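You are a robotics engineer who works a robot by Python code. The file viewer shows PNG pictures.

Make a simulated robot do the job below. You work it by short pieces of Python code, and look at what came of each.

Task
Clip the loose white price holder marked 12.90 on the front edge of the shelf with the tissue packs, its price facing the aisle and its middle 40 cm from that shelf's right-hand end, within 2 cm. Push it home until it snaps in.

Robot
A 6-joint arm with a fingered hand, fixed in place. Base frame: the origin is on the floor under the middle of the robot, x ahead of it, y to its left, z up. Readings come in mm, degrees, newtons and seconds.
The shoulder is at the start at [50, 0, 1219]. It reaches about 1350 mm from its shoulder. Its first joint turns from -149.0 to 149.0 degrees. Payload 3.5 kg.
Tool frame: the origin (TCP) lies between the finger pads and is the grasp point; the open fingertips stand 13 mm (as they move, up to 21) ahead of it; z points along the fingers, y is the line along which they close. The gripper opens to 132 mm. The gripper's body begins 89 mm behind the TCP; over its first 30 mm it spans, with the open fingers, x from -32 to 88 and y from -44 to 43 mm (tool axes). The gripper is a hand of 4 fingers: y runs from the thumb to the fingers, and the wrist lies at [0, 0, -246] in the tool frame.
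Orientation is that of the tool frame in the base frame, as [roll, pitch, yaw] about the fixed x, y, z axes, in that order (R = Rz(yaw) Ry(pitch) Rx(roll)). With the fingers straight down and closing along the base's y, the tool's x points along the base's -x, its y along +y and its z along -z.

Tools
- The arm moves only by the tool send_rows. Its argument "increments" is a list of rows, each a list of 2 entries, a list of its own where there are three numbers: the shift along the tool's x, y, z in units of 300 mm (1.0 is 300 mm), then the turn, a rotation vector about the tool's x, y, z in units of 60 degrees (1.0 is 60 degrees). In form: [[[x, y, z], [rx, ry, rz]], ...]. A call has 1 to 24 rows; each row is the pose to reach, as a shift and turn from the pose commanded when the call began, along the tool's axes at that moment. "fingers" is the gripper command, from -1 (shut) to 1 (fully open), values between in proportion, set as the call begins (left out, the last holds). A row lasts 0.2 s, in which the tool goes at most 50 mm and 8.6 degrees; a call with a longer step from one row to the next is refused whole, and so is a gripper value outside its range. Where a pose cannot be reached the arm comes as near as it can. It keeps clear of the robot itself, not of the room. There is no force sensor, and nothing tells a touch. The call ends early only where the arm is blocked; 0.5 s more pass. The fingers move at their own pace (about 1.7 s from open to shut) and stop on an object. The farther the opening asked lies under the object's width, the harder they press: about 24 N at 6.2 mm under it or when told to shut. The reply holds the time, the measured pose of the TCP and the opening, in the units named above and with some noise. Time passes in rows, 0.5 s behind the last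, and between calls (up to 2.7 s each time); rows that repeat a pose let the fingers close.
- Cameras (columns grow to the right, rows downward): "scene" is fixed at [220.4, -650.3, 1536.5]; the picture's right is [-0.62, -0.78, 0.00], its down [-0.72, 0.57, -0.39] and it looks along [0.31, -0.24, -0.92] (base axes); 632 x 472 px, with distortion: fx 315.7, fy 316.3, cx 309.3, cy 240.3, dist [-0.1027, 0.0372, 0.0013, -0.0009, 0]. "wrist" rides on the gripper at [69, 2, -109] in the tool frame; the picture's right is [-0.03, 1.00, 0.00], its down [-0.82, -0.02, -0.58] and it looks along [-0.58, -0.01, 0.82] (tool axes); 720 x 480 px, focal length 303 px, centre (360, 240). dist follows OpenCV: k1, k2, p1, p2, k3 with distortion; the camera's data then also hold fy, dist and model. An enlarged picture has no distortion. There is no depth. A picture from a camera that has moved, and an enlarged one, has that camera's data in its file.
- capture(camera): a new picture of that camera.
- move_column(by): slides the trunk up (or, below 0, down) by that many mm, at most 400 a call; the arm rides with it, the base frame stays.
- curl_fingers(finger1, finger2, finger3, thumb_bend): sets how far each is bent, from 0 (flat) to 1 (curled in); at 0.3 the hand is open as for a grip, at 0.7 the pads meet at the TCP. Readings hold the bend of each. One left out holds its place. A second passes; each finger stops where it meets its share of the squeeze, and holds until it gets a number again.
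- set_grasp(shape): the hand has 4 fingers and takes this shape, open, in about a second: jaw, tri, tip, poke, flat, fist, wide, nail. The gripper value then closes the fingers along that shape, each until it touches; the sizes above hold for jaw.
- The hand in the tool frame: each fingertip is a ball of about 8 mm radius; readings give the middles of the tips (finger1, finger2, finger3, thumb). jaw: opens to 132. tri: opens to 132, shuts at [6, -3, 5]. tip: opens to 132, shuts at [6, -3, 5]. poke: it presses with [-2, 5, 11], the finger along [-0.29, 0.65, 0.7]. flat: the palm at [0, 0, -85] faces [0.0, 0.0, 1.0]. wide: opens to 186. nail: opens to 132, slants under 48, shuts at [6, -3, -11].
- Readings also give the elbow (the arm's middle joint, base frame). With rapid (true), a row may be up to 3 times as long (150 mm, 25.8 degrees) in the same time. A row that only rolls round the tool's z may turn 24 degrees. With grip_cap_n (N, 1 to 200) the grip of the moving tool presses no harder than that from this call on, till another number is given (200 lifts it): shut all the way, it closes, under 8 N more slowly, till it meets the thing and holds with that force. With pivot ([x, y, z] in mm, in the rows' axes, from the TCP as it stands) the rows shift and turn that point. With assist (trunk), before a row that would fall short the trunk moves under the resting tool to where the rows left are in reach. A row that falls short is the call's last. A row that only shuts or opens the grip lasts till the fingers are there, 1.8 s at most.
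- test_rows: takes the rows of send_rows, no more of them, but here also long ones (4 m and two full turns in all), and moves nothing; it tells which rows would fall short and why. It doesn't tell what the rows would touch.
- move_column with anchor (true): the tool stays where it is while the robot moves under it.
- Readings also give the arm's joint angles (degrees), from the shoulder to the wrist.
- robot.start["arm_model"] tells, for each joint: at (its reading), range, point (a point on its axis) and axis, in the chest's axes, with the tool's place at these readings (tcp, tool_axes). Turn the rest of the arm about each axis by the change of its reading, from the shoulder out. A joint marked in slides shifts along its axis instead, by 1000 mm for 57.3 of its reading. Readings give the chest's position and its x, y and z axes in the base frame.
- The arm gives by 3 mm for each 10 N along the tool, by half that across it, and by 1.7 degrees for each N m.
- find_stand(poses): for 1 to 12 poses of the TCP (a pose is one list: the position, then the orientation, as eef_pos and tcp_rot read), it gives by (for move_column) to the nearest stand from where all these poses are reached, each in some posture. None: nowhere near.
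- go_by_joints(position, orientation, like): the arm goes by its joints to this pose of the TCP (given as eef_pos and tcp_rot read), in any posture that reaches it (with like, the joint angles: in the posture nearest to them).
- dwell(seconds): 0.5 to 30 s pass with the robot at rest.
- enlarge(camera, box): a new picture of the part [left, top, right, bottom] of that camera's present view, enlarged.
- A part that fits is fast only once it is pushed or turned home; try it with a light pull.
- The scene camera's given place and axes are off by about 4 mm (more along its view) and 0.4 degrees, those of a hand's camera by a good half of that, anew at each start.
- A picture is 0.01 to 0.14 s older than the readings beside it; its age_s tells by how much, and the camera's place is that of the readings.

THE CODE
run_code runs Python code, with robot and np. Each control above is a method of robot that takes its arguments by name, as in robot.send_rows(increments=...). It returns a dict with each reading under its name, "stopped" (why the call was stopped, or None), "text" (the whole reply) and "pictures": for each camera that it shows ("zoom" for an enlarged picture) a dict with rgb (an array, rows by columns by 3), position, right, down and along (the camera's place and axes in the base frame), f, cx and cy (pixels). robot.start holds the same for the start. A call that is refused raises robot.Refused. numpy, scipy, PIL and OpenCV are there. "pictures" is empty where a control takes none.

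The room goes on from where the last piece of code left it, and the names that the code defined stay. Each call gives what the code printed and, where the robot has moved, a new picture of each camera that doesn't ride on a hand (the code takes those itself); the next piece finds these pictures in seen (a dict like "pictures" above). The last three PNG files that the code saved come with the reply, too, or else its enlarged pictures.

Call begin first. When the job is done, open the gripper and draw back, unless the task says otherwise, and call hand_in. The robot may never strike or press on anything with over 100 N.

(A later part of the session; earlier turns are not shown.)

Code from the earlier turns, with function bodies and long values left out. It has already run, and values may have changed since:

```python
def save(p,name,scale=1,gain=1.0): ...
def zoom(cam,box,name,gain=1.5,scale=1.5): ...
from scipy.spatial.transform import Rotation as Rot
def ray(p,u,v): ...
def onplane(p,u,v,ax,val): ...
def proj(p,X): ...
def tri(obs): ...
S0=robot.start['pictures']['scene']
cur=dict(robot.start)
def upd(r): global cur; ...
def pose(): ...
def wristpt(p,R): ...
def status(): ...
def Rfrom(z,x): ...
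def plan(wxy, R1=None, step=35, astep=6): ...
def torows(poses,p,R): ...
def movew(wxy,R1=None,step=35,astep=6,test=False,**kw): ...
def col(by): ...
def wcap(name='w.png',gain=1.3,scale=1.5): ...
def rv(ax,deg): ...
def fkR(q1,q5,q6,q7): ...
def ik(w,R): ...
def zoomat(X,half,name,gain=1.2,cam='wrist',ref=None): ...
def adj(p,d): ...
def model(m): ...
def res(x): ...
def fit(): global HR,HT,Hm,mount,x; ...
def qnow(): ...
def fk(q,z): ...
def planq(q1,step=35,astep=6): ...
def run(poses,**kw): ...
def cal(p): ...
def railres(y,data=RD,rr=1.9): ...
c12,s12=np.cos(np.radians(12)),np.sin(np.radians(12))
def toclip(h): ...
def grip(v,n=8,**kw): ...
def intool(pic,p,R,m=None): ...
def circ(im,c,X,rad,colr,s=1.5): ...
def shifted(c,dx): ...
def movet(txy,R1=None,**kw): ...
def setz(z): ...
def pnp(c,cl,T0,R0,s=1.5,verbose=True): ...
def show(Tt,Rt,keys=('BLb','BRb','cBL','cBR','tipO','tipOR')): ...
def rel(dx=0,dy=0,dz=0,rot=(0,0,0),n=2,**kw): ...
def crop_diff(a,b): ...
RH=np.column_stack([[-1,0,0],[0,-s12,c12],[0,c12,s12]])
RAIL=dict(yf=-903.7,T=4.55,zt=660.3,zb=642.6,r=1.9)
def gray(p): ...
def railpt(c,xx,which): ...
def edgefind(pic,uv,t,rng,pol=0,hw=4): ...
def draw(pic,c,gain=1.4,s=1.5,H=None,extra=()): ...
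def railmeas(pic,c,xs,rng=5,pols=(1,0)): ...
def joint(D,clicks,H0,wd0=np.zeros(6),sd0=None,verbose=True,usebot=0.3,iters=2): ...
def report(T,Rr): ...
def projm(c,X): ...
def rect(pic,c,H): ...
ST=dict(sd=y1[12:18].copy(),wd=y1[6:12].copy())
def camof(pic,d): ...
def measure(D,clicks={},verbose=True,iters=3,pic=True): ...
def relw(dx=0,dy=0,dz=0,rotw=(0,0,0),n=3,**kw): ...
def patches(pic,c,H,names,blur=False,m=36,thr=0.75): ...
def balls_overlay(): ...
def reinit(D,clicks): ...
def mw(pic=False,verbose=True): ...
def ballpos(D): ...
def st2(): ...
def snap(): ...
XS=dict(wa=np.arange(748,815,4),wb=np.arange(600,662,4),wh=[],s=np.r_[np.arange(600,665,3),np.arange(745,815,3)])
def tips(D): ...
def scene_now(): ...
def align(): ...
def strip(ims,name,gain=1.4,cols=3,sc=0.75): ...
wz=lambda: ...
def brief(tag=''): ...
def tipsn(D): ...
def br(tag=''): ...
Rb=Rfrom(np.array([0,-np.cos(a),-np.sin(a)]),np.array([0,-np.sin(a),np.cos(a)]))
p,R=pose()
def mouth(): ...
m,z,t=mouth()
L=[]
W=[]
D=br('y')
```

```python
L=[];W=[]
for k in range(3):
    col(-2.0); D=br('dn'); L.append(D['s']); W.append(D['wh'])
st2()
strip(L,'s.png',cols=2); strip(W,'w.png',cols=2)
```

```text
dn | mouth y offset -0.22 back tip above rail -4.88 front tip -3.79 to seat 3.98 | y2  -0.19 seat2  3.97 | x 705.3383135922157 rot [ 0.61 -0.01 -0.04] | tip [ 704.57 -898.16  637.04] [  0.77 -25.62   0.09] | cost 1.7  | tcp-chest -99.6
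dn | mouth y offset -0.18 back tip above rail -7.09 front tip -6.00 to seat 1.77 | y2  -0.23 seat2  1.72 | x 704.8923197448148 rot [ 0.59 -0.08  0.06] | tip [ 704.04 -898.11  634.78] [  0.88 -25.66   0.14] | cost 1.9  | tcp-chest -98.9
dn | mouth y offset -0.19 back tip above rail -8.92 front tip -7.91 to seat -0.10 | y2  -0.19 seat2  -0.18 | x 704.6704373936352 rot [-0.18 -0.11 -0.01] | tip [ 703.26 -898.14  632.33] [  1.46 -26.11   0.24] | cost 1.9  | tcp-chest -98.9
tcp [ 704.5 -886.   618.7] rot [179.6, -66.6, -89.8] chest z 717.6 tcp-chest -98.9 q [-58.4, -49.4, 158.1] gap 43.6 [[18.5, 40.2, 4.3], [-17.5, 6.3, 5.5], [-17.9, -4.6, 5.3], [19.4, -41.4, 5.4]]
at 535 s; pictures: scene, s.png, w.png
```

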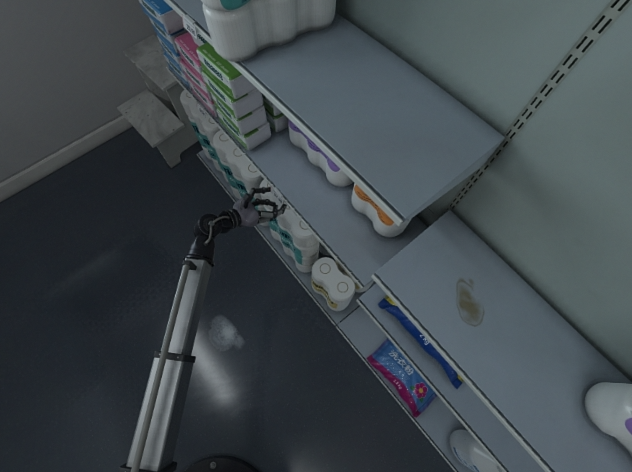

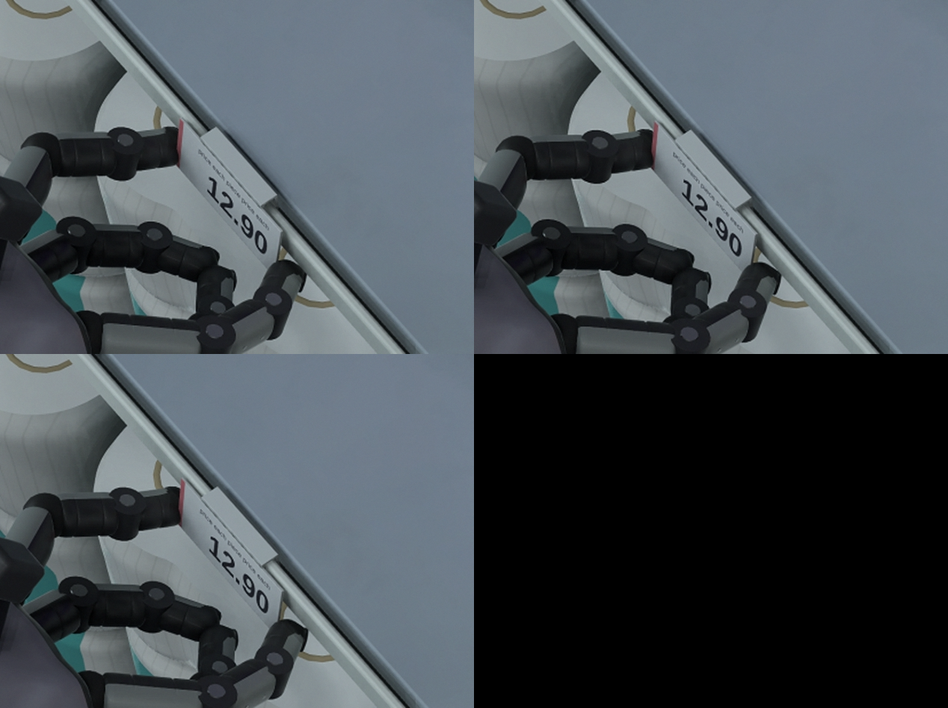

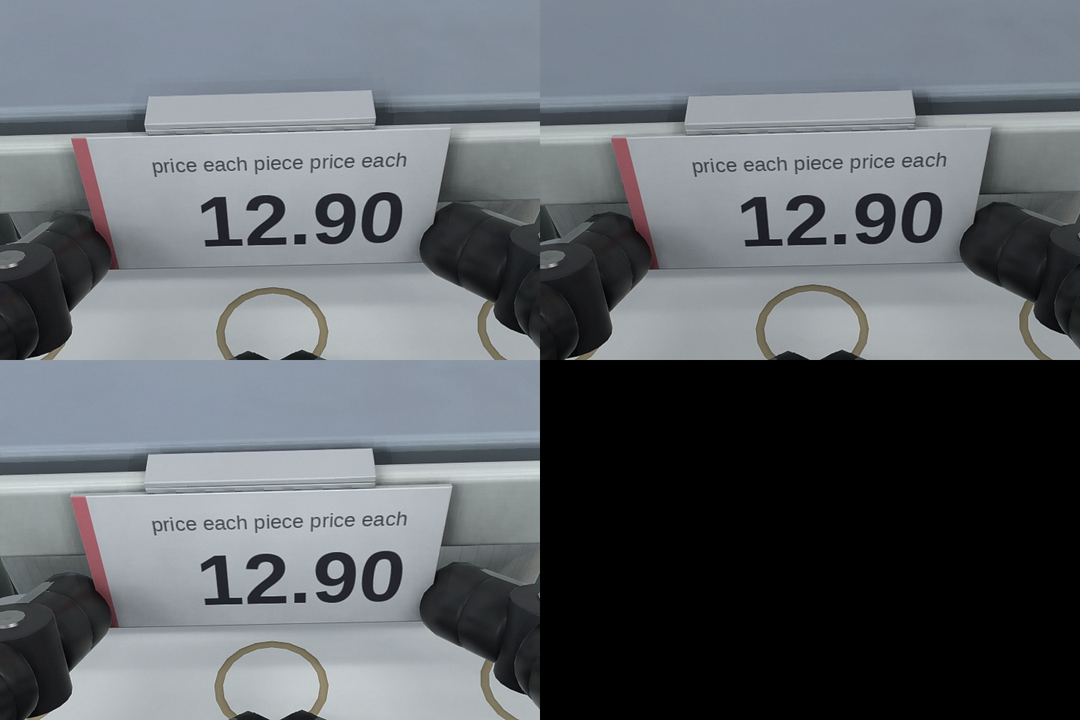

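```python
L=[];W=[]
grip(-1,n=5,grip_cap_n=10); D=br('10N'); L.append(D['s']); W.append(D['wh']); st2()
for k in range(3):
    X,Y=tipsn(D)
    if Y[1]<-28.3 or abs(Y[2])>2: break
    col(-1.7); D=br('dn'); L.append(D['s']); W.append(D['wh'])
st2()
strip(L,'s.png',cols=2); strip(W,'w.png',cols=2)
```

```text
10N | mouth y offset -0.19 back tip above rail -8.91 front tip -7.89 to seat -0.08 | y2  0.22  seat2  -0.02 | x 705.0543329787638 rot [-0.16  0.08 -0.55] | tip [ 703.53 -898.    632.67] [  1.55 -25.86   0.21] | cost 1.9  | tcp-chest -98.9
tcp [ 704.6 -885.9  619. ] rot [179.7, -66.6, -89.8] chest z 717.9 tcp-chest -98.9 q [-58.4, -49.4, 158.1] gap 42.7 [[18.0, 38.9, 4.6], [-17.5, 6.3, 5.5], [-17.9, -4.6, 5.3], [19.4, -41.4, 5.4]]
dn | mouth y offset -0.18 back tip above rail -8.81 front tip -7.92 to seat -0.05 | y2  0.21  seat2  -0.12 | x 704.9176400173053 rot [-1.36 -0.09 -0.54] | tip [ 703.68 -898.15  631.22] [  1.33 -27.08   0.21] | cost 2.0  | tcp-chest -97.0
dn | mouth y offset -0.24 back tip above rail -8.84 front tip -7.97 to seat -0.09 | y2  0.14  seat2  -0.15 | x 704.7247921575297 rot [-1.65 -0.07 -0.53] | tip [ 703.47 -897.96  630.57] [  1.34 -27.7    0.45] | cost 2.1  | tcp-chest -97.6
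dn | mouth y offset -0.18 back tip above rail -8.72 front tip -7.93 to seat -0.02 | y2  0.06  seat2  -0.11 | x 705.4903379372447 rot [-2.52 -0.12 -0.34] | tip [ 703.9  -898.17  629.2 ] [  1.68 -28.98   0.34] | cost 2.4  | tcp-chest -95.9
tcp [ 704.1 -885.   614.4] rot [179.7, -66.8, -89.8] chest z 710.3 tcp-chest -95.9 q [-58.7, -49.3, 158.2] gap 42.7 [[18.0, 38.9, 4.6], [-17.5, 6.3, 5.5], [-17.9, -4.6, 5.3], [19.4, -41.4, 5.4]]
at 538 s; pictures: scene, s.png, w.png
```

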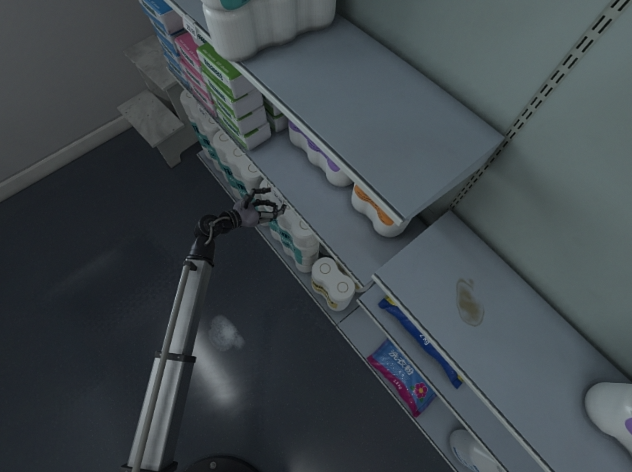

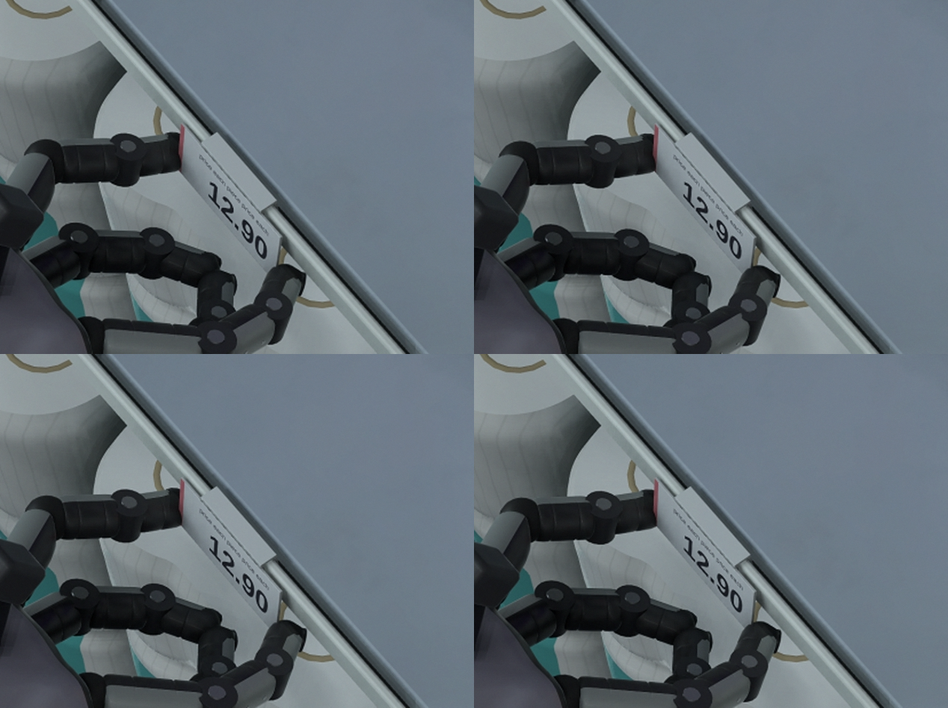

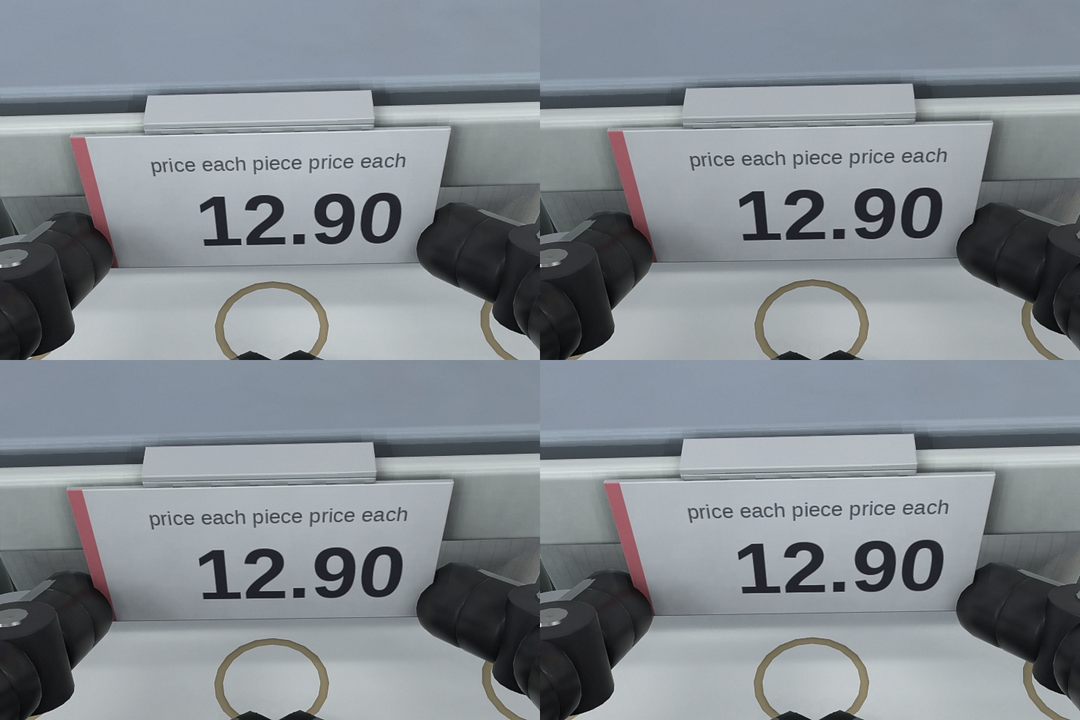

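```python
col(2.0); D=br('unload')
grip(0.33,n=7); D=br('open'); L=[D['s']]; W=[D['wh']]
relw(dy=8); D=br('back'); L.append(D['s']); W.append(D['wh'])
strip(L,'s.png',cols=2); strip(W,'w.png',cols=2)
```

```text
unload | mouth y offset -0.23 back tip above rail -8.78 front tip -7.95 to seat -0.06 | y2  0.09  seat2  -0.12 | x 704.2184703549227 rot [-2.08 -0.08 -0.44] | tip [ 702.78 -898.2   630.48] [  1.52 -27.73   0.37] | cost 2.4  | tcp-chest -98.1
open | mouth y offset -0.28 back tip above rail -8.58 front tip -7.99 to seat 0.01 | y2  -0.28 seat2  -0.02 | x 704.4422060698924 rot [-4.46 -0.04 -0.  ] | tip [ 703.11 -898.33  629.35] [  1.35 -28.68   1.18] | cost 2.3  | tcp-chest -99.3
back | mouth y offset -0.23 back tip above rail -8.54 front tip -7.94 to seat 0.05 | y2  -0.29 seat2  -0.02 | x 705.3025053656128 rot [-4.33 -0.1   0.08] | tip [ 704.22 -891.07  629.63] [  1.11 -29.41   8.34] | cost 2.5  | tcp-chest -99.0
at 542 s; pictures: scene, s.png, w.png
```

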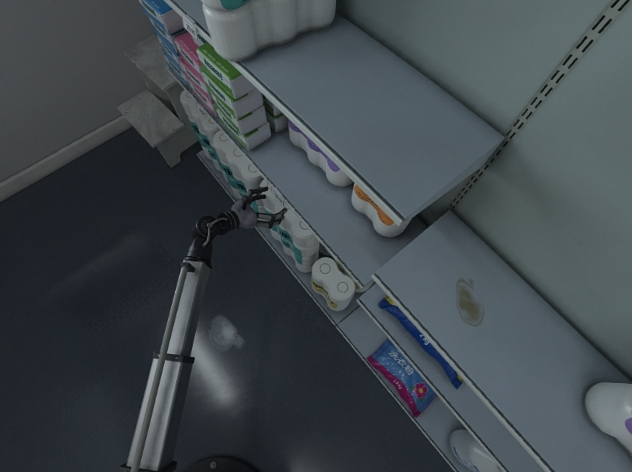

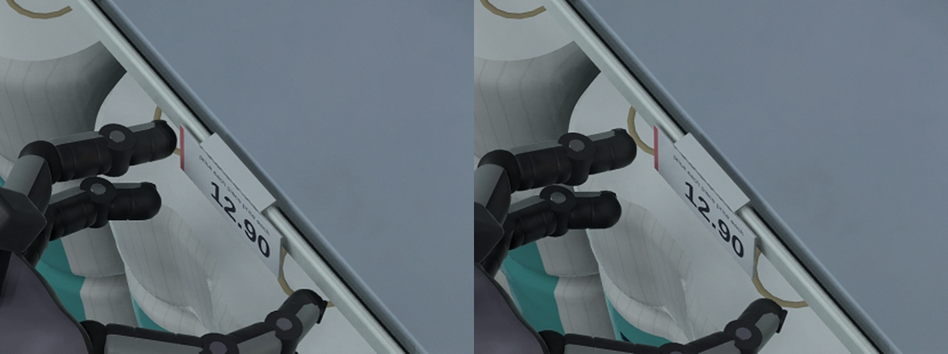

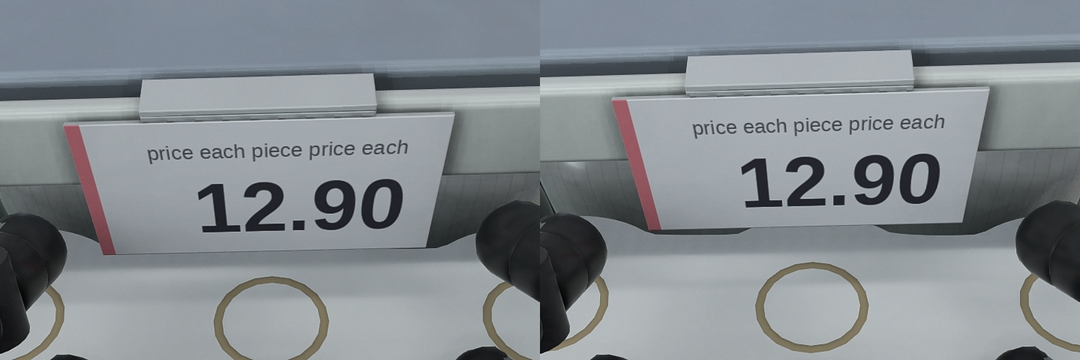

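```python
relw(dy=15); col(45)
a=np.radians(30.0); Rc=Rfrom(np.array([0,-np.cos(a),-np.sin(a)]),np.array([0,-np.sin(a),np.cos(a)]))
off=Rc@np.array([18,0,5.]); print(off)
movet([704.5,-880-off[1]],Rc,astep=3); st2()
p,R=pose(); col(645-off[2]-p[2]); st2()
movet([704.5,-890-off[1]],Rc); 
D=br('reg'); st2()
save(D['wh'],'w.png',1.2,1.4); save(D['s'],'s.png',1.3,1.6)
```

```text
[  0.   -13.33  13.09]
tcp [ 704.6 -868.5  635.6] rot [179.9, -59.9, -90.0] chest z 757.7 tcp-chest -122.1 q [-50.8, -52.3, 153.5] gap 89.5 [[17.9, 51.9, 4.9], [-17.9, 52.0, 5.1], [-17.9, -51.1, 6.1], [18.2, -51.3, 5.8]]
tcp [ 705.1 -868.   631.1] rot [180.0, -59.8, -90.1] chest z 754.7 tcp-chest -123.6 q [-50.5, -52.4, 153.3] gap 89.5 [[17.9, 51.9, 4.9], [-17.9, 52.0, 5.1], [-17.9, -51.1, 6.1], [18.2, -51.3, 5.8]]
reg | mouth y offset -0.28 back tip above rail -8.51 front tip -7.92 to seat 0.07 | y2  -0.26 seat2  0.06 | x 705.3534997511858 rot [-4.52 -0.01 -0.03] | tip [ 704.   -889.81  644.49] [  1.36 -14.84  11.61] | cost 1.4  | tcp-chest -121.7
tcp [ 703.7 -876.1  633. ] rot [179.8, -59.9, -90.0] chest z 754.7 tcp-chest -121.7 q [-50.5, -52.0, 153.0] gap 89.5 [[17.9, 51.9, 4.9], [-17.9, 52.0, 5.1], [-17.9, -51.1, 6.1], [18.2, -51.3, 5.8]]
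at 547 s; pictures: scene, w.png, s.png
```

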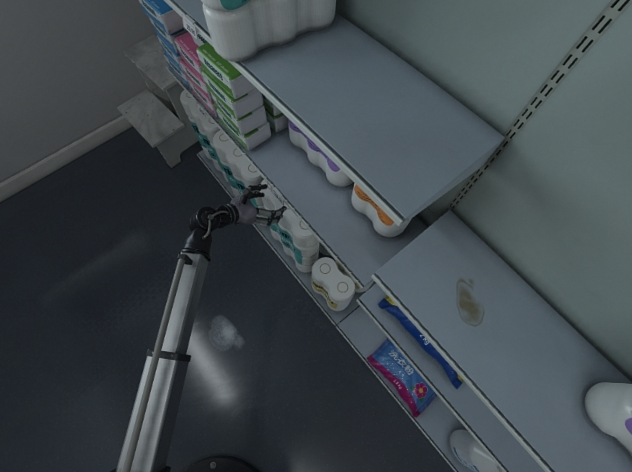

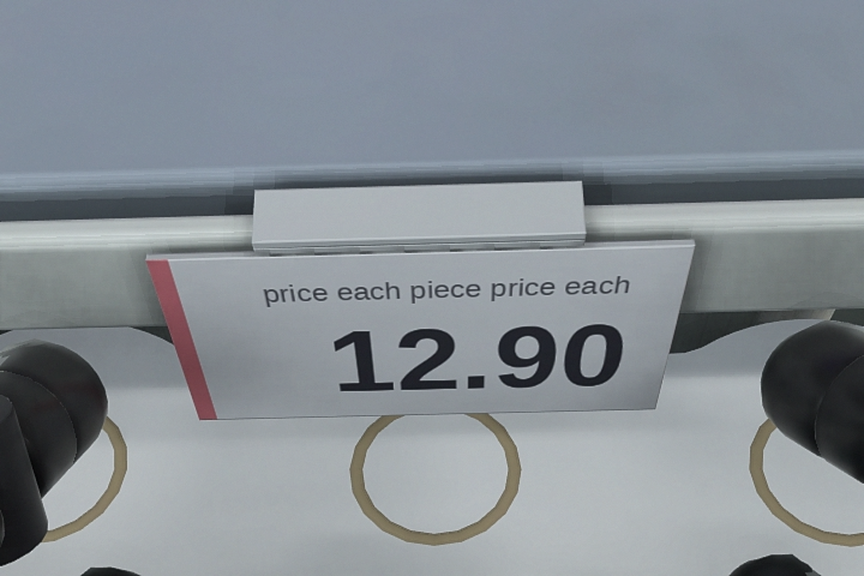

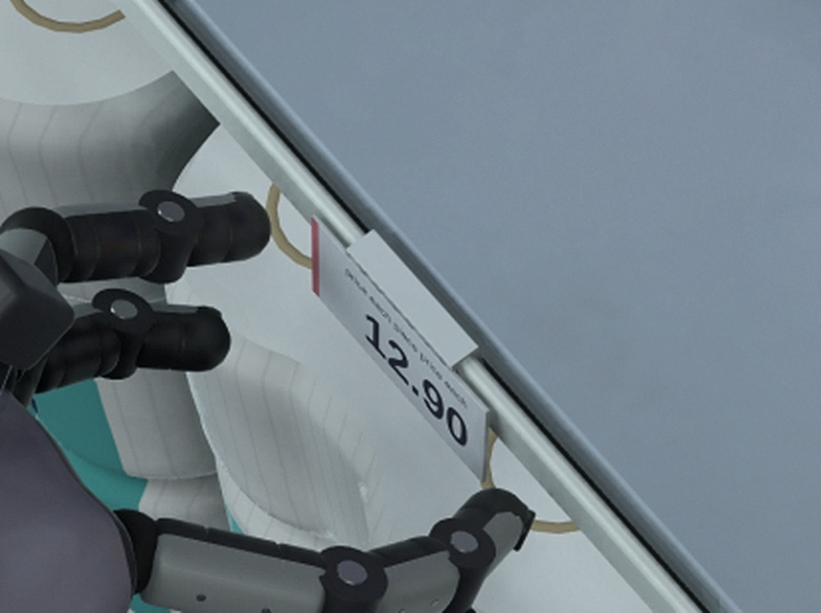

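```python
SN={'dv':0}
def snap():
    D={}; p,R=pose(); D['p'],D['R']=p,R; dv=SN['dv']
    for k,b in dict(wa=[60,60,270,200],wb=[440,50,650,190],wh=[225,55,495,235]).items(): D[k]=robot.enlarge(camera='wrist',box=[b[0],b[1]+dv,b[2],b[3]+dv])['pictures']['zoom']
    u,v=proj(S0,[703,-903,662])
    D['s']=robot.enlarge(camera='scene',box=[int(u-30),int(v-22),int(u+30),int(v+23)])['pictures']['zoom']
    return D
print(XS)
col(28.5); relw(dy=-12.3,dx=1.0); st2()
SN['dv']=50
D=snap(); strip([D['wa'],D['wb'],D['wh']],'w.png',cols=2); save(D['s'],'s.png',1.3,1.6)
```

```text
{'wa': array([748, 752, 756, 760, 764, 768, 772, 776, 780, 784, 788, 792, 796, 800, 804, 808, 812]), 'wb': array([600, 604, 608, 612, 616, 620, 624, 628, 632, 636, 640, 644, 648, 652, 656, 660]), 'wh': [], 's': array([600, 603, 606, 609, 612, 615, 618, 621, 624, 627, 630, 633, 636, 639, 642, 645, 648, 651, 654, 657, 660, 663, 745, 748, 751, 754, 757, 760, 763, 766,
       769, 772, 775, 778, 781, 784, 787, 790, 793, 796, 799, 802, 805, 808, 811, 814])}
tcp [ 705.6 -888.1  660.2] rot [179.9, -60.0, -89.9] chest z 782.3 tcp-chest -122.1 q [-50.4, -51.6, 152.7] gap 89.5 [[17.9, 51.9, 4.9], [-17.9, 52.0, 5.1], [-17.9, -51.1, 6.1], [18.2, -51.3, 5.8]]
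at 548 s; pictures: scene, w.png, s.png
```

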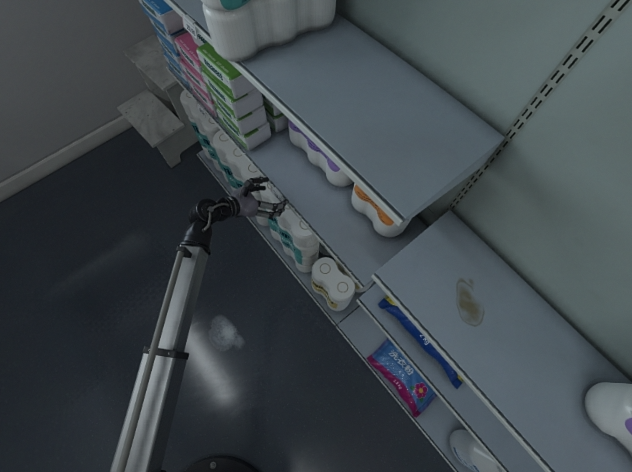

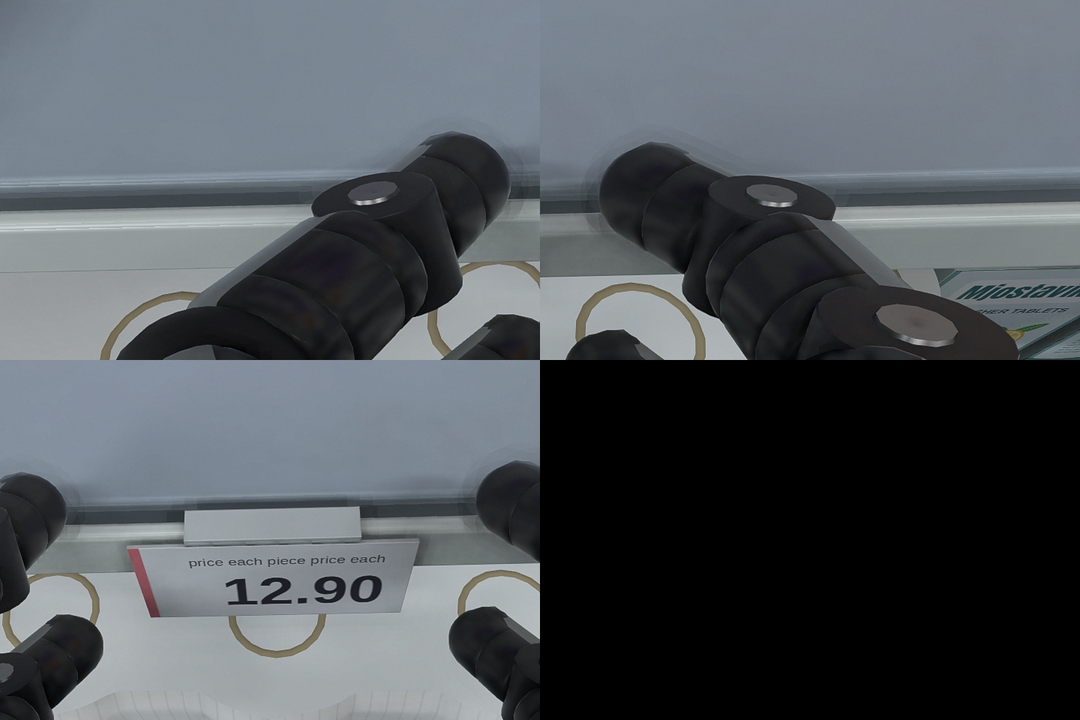

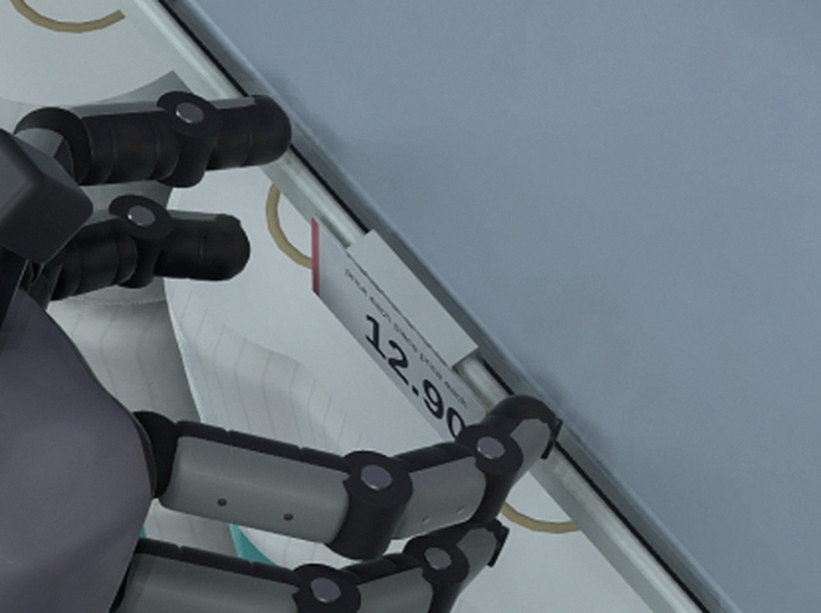

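```python
grip(-1,n=10,grip_cap_n=200); st2()
def sz(half=20):
    u,v=proj(S0,[705,-905,662]); return robot.enlarge(camera='scene',box=[int(u-half),int(v-half*0.75),int(u+half),int(v+half*0.75)])['pictures']['zoom']
wz=lambda: robot.enlarge(camera='wrist',box=[270,130,450,250])['pictures']['zoom']
s=sz(); save(s,'s.png',1.6,1.9); save(wz(),'w.png',1.4,1.6)
```

```text
tcp [ 705.5 -887.9  660.3] rot [179.9, -60.0, -90.0] chest z 782.3 tcp-chest -122.0 q [-50.4, -51.6, 152.8] gap 0.1 [[18.4, 5.5, 4.5], [-18.2, 6.1, 4.8], [-18.2, -3.5, 4.5], [17.5, -3.0, 5.4]]
at 553 s; pictures: scene, s.png, w.png
```

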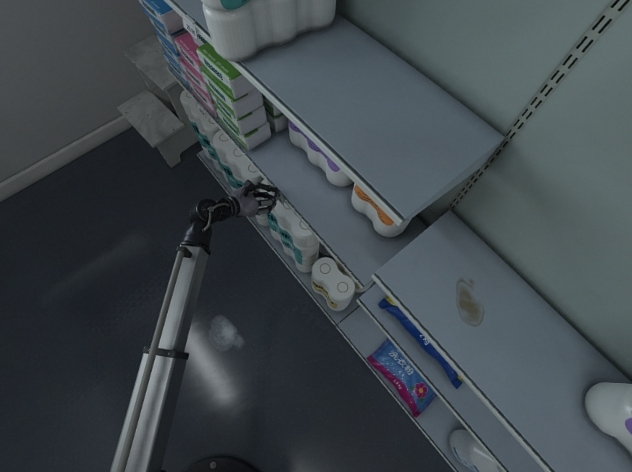

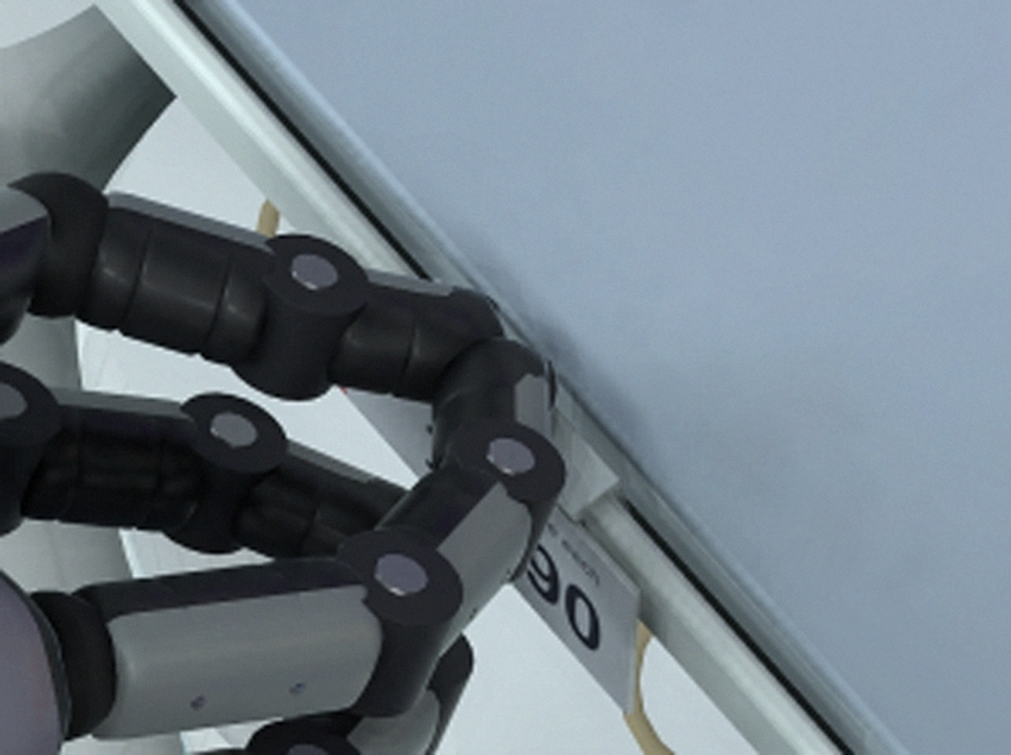

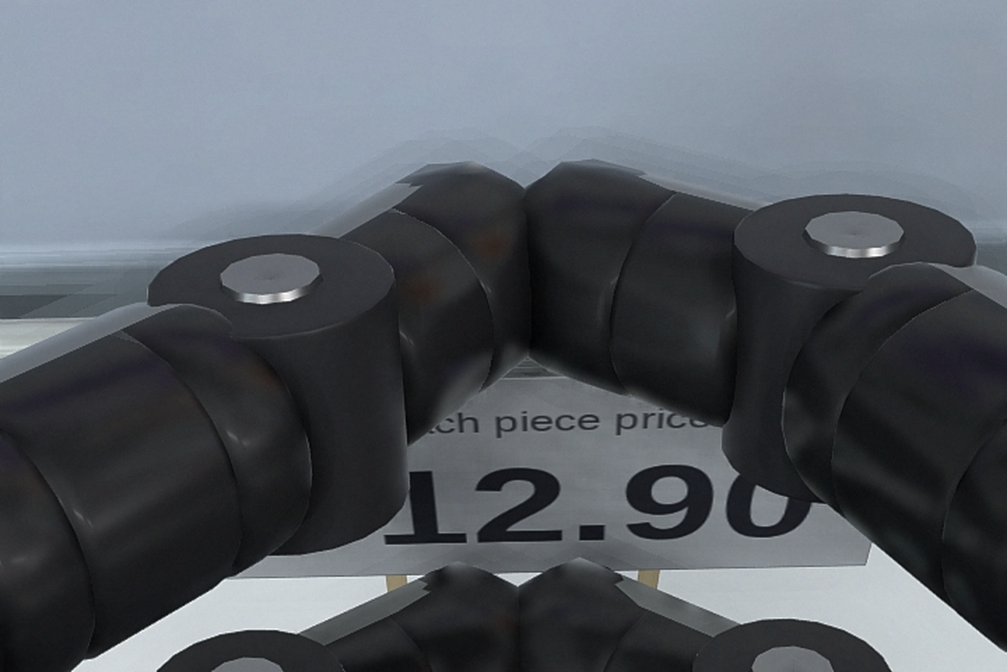

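```python
import cv2
def g8(p): return cv2.cvtColor(p['rgb'].astype(np.uint8),cv2.COLOR_RGB2GRAY).astype(np.float32)
def track(ref,img,box,m=60):
    a=g8(ref)[box[1]:box[3],box[0]:box[2]]; B=g8(img); x0,y0=max(box[0]-m,0),max(box[1]-m,0)
    r=cv2.matchTemplate(B[y0:box[3]+m,x0:box[2]+m],a,cv2.TM_CCOEFF_NORMED); _,v,_,(x,y)=cv2.minMaxLoc(r)
    def sub(a,b,c): d=a-2*b+c; return 0 if d==0 else 0.5*(a-c)/d
    dx=sub(r[y,x-1],r[y,x],r[y,x+1]) if 0<x<r.shape[1]-1 else 0; dy=sub(r[y-1,x],r[y,x],r[y+1,x]) if 0<y<r.shape[0]-1 else 0
    return np.array([x+dx+x0-box[0],y+dy+y0-box[1],v])
s_ref,w_ref=sz(),wz(); print(s_ref['rgb'].shape,w_ref['rgb'].shape)
tot=0; L=[];W=[]
def obs(tag):
    s,w=sz(),wz(); L.append(s); W.append(w); p,R=pose()
    print(tag,'tot %.1f'%tot,'tcp',p,cur['tcp_rot'],'chest',cur['chest position'][2],'| plate90',track(s_ref,s,[335,350,400,430],12),'f1 joint',track(s_ref,s,[300,265,345,305],25),'| digits',track(w_ref,w,[340,330,490,392]),cur['stopped'],[cur['fingertips'][0],cur['fingertips'][3]])
for k in range(3):
    col(-2.0); tot+=2; obs('dn')
strip(L,'s.png',cols=2); strip(W,'w.png',cols=2)
```

```text
(472, 632, 3) (480, 720, 3)
dn tot 2.0 tcp [ 705.6 -887.3  658. ] [179.9, -60.0, -90.0] chest 781.5 | plate90 [-0.01 -0.    1.  ] f1 joint [1.11 6.06 0.98] | digits [ -0.11 -10.41   0.94] None [[18.4, 5.5, 4.5], [17.5, -3.0, 5.4]]
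dn tot 4.0 tcp [ 704.3 -887.5  656.2] [179.9, -60.0, -90.0] chest 779.0 | plate90 [0.01 0.   0.99] f1 joint [ 2.02 11.73  0.98] | digits [  0.79 -17.64   0.89] None [[18.4, 5.5, 4.5], [17.5, -3.0, 5.4]]
dn tot 6.0 tcp [ 704.2 -888.3  655.5] [180.0, -60.0, -89.9] chest 777.0 | plate90 [-5.31  4.11  0.9 ] f1 joint [ 1.73 13.86  0.98] | digits [  0.94 -11.46   0.71] None [[18.4, 5.5, 4.5], [19.0, -3.0, 4.8]]
at 555 s; pictures: scene, s.png, w.png
```

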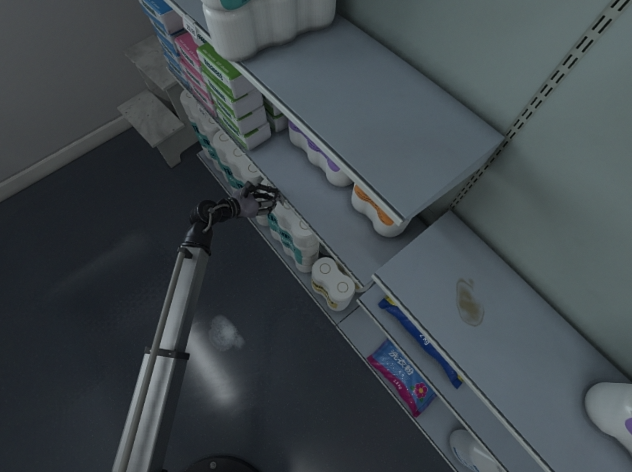

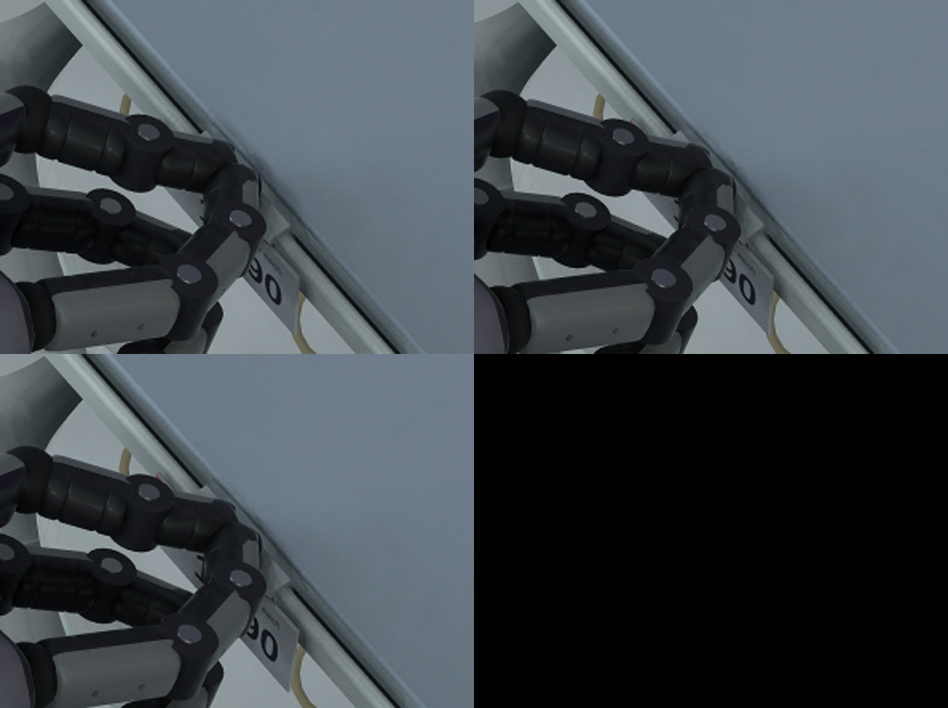

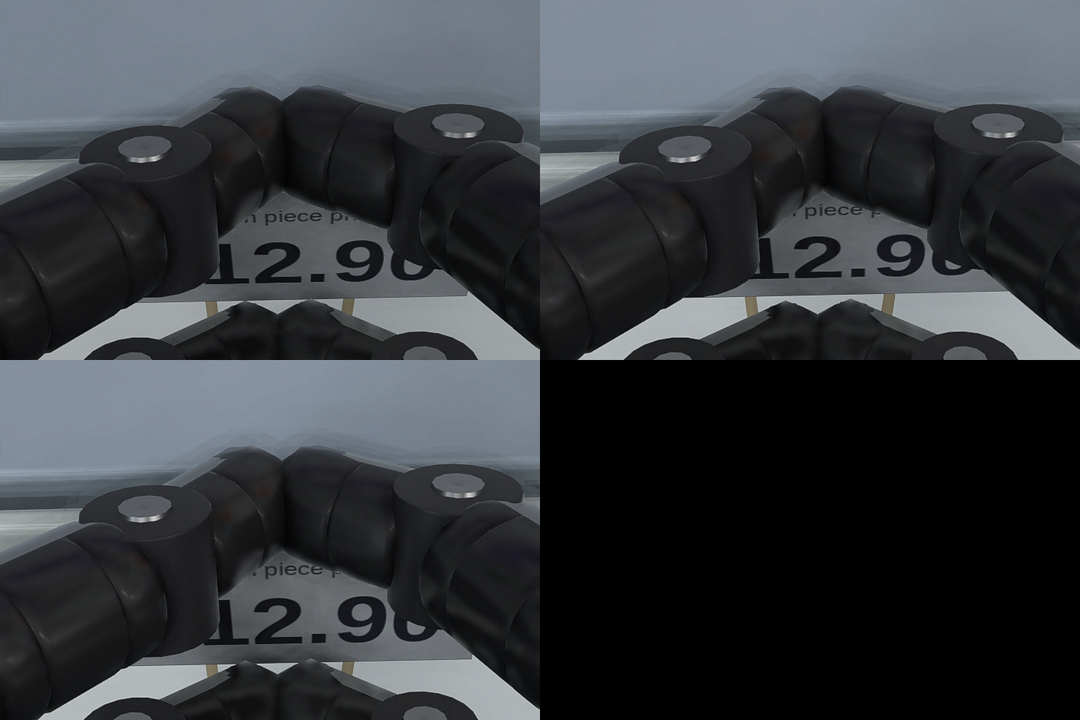

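```python
L=[];W=[]
for k in range(2):
    col(-2.0); tot+=2; obs('dn')
    if cur['stopped']: break
    relw(dy=-0.7); obs('y')
    if cur['stopped']: break
strip(L,'s.png',cols=2); strip(W,'w.png',cols=2)
```

```text
dn tot 8.0 tcp [ 704.  -888.3  655.1] [179.6, -60.6, -89.7] chest 774.2 | plate90 [-5.21  4.21  0.9 ] f1 joint [ 1.31 15.02  0.98] | digits [ -0.34 -11.43   0.69] None [[18.4, 5.5, 4.5], [19.1, -2.7, 4.6]]
y tot 8.0 tcp [ 704.2 -888.3  655.2] [179.8, -60.6, -89.8] chest 774.2 | plate90 [-5.35  4.03  0.9 ] f1 joint [ 0.94 14.86  0.98] | digits [  0.85 -11.02   0.69] None [[18.4, 5.5, 4.5], [19.1, -2.7, 4.6]]
dn tot 10.0 tcp [ 704.2 -888.3  655.2] [179.7, -60.4, -89.6] chest 774.4 | plate90 [-5.42  4.04  0.89] f1 joint [ 1.4  14.61  0.98] | digits [  0.46 -11.23   0.69] None [[18.4, 5.5, 4.5], [19.1, -2.7, 4.6]]
y tot 10.0 tcp [ 704.3 -888.5  655.1] [179.6, -60.6, -89.7] chest 774.2 | plate90 [-5.42  4.04  0.89] f1 joint [ 1.24 14.66  0.98] | digits [  0.9  -10.66   0.69] None [[17.5, 6.6, 4.6], [19.1, -2.7, 4.6]]
at 558 s; pictures: scene, s.png, w.png
```

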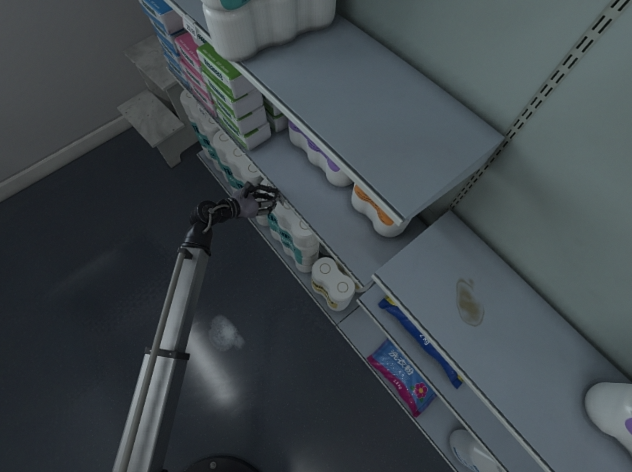

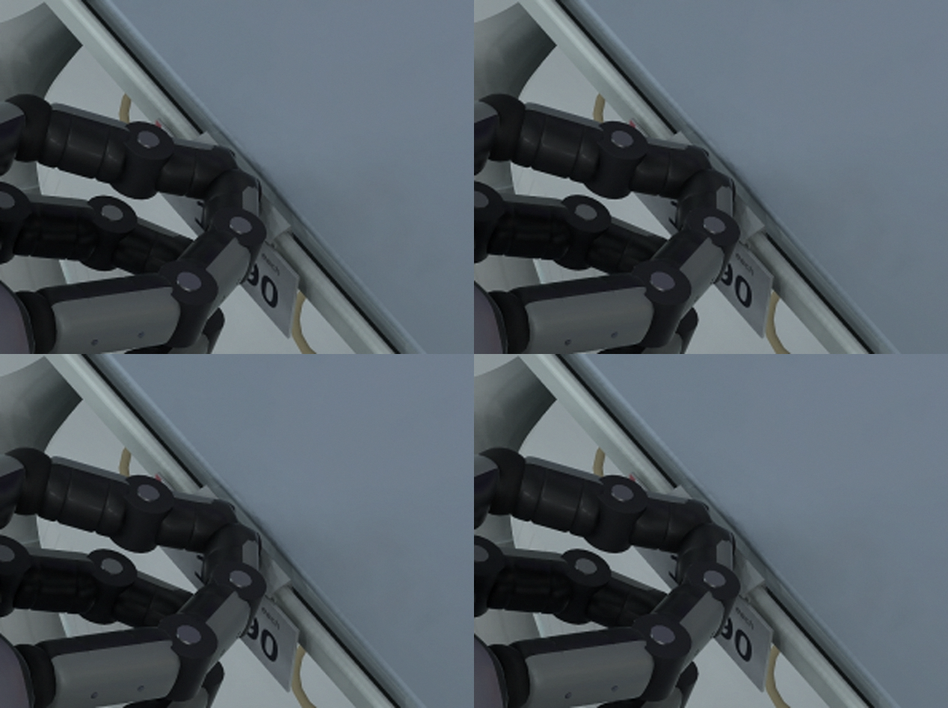

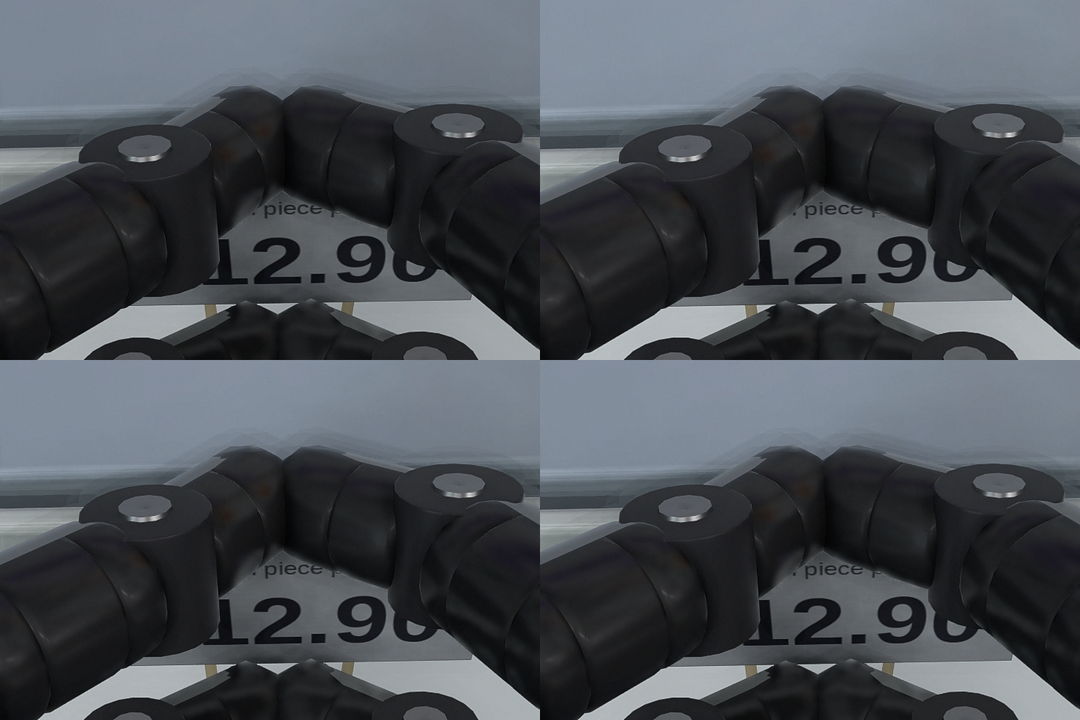

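```python
print(cur['text'])
far=lambda: robot.enlarge(camera='wrist',box=[0,0,720,480])['pictures']['zoom']
def arm_s(): return robot.enlarge(camera='scene',box=[170,180,270,255])['pictures']['zoom']
a0=arm_s()
L=[];W=[]
r=col(-3.0); tot+=3; obs('dn'); print(cur['text']); a1=arm_s()
print('wrist body',track(a0,a1,[120,200,220,290],30),'forearm',track(a0,a1,[90,400,200,470],20))
save(a1,'a.png',1.3,1.8)
```

```text
t: 558.1
eef_pos: [704.3, -888.5, 655.1]
tcp_rot: [179.6, -60.6, -89.7]
finger_gap: 0.1
shape: jaw
bend: [0.71, 0.71, 0.72, 0.7]
fingertips: [[17.5, 6.6, 4.6], [-18.2, 6.1, 4.8], [-18.2, -3.5, 4.5], [19.1, -2.7, 4.6]]
joint angles: [45.8, 0.0, 13.1, 13.3, -51.0, -51.5, 153.0]
elbow: [636.0, -600.5, 774.2]
joints allow a turn about the tool's z of: [20.0, -320.0]
trunk travel left (down, up): [-438.0, 532.0]
chest position: [-1.6, 1.6, 774.2]
chest axes: [[1.0, 0.0, 0.0009], [0.0, 1.0, -0.0011], [-0.0009, 0.0011, 1.0]]
dn tot 13.0 tcp [ 705.9 -887.6  654.6] [179.4, -61.3, -89.4] chest 769.6 | plate90 [-5.37  4.03  0.89] f1 joint [ 1.97 15.95  0.98] | digits [-1.36 -8.92  0.66] None [[18.0, 6.6, 3.9], [19.1, -2.7, 4.6]]
t: 558.7
eef_pos: [705.9, -887.6, 654.6]
tcp_rot: [179.4, -61.3, -89.4]
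finger_gap: 0.1
shape: jaw
bend: [0.71, 0.71, 0.72, 0.7]
fingertips: [[18.0, 6.6, 3.9], [-18.2, 6.1, 4.8], [-18.2, -3.5, 4.5], [19.1, -2.7, 4.6]]
joint angles: [45.7, 0.0, 13.1, 13.2, -51.8, -51.2, 153.3]
elbow: [636.4, -601.6, 771.3]
trunk travel left (down, up): [-435.0, 535.0]
chest position: [-0.0, 0.6, 769.6]
chest axes: [[1.0, 0.0, 0.0016], [0.0, 1.0, -0.002], [-0.0016, 0.002, 1.0]]
wrist body [0.05 5.89 0.93] forearm [-2.78  2.    0.86]
at 559 s; pictures: scene, a.png
```

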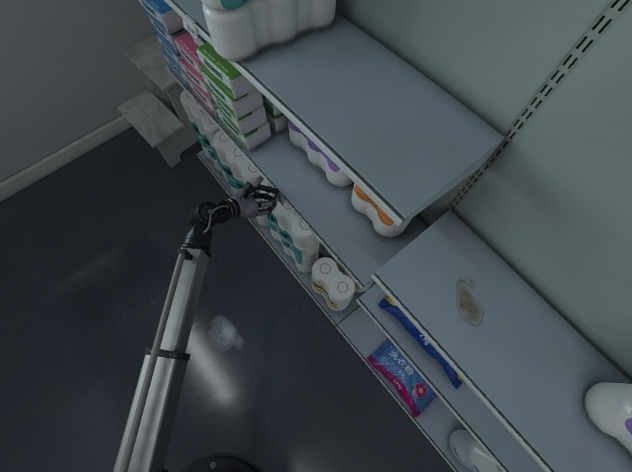

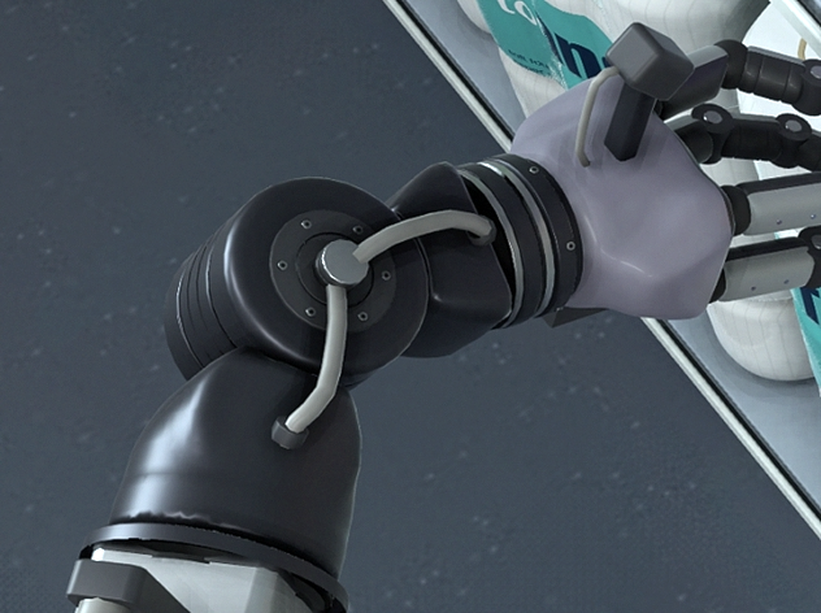

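```python
upd(robot.dwell(seconds=1.0)); L=[];W=[]
col(5.0); tot-=5; obs('up'); print(cur['chest axes'][2])
col(4.0); tot-=4; obs('up'); print(cur['chest axes'][2])
col(4.0); tot-=4; obs('up'); print(cur['chest axes'][2])
strip(L,'s.png',cols=2); strip(W,'w.png',cols=2)
```

```text
up tot 8.0 tcp [ 704.5 -888.2  653.8] [179.8, -60.8, -89.8] chest 774.1 | plate90 [-4.82  1.3   0.89] f1 joint [ 3.13 11.13  0.98] | digits [ 1.19 -9.04  0.68] None [[18.0, 6.6, 3.9], [19.1, -2.7, 4.6]]
[-0.0005, 0.0006, 1.0]
up tot 4.0 tcp [ 706.5 -888.3  656.4] [179.9, -60.3, -89.8] chest 779.5 | plate90 [-4.86  0.63  0.9 ] f1 joint [2.3  1.58 0.98] | digits [ 7.78 -0.38  0.73] None [[17.6, 6.7, 5.2], [19.1, -2.7, 4.6]]
[0.0001, -0.0001, 1.0]
up tot 0.0 tcp [ 706.9 -888.8  660.2] [180.0, -60.3, -89.8] chest 783.6 | plate90 [-4.84  0.53  0.89] f1 joint [ 0.79 -8.96  0.98] | digits [ 6.65 15.6   0.81] None [[17.6, 6.7, 5.2], [19.1, -2.7, 4.6]]
[-0.0001, 0.0001, 1.0]
at 562 s; pictures: scene, s.png, w.png
```

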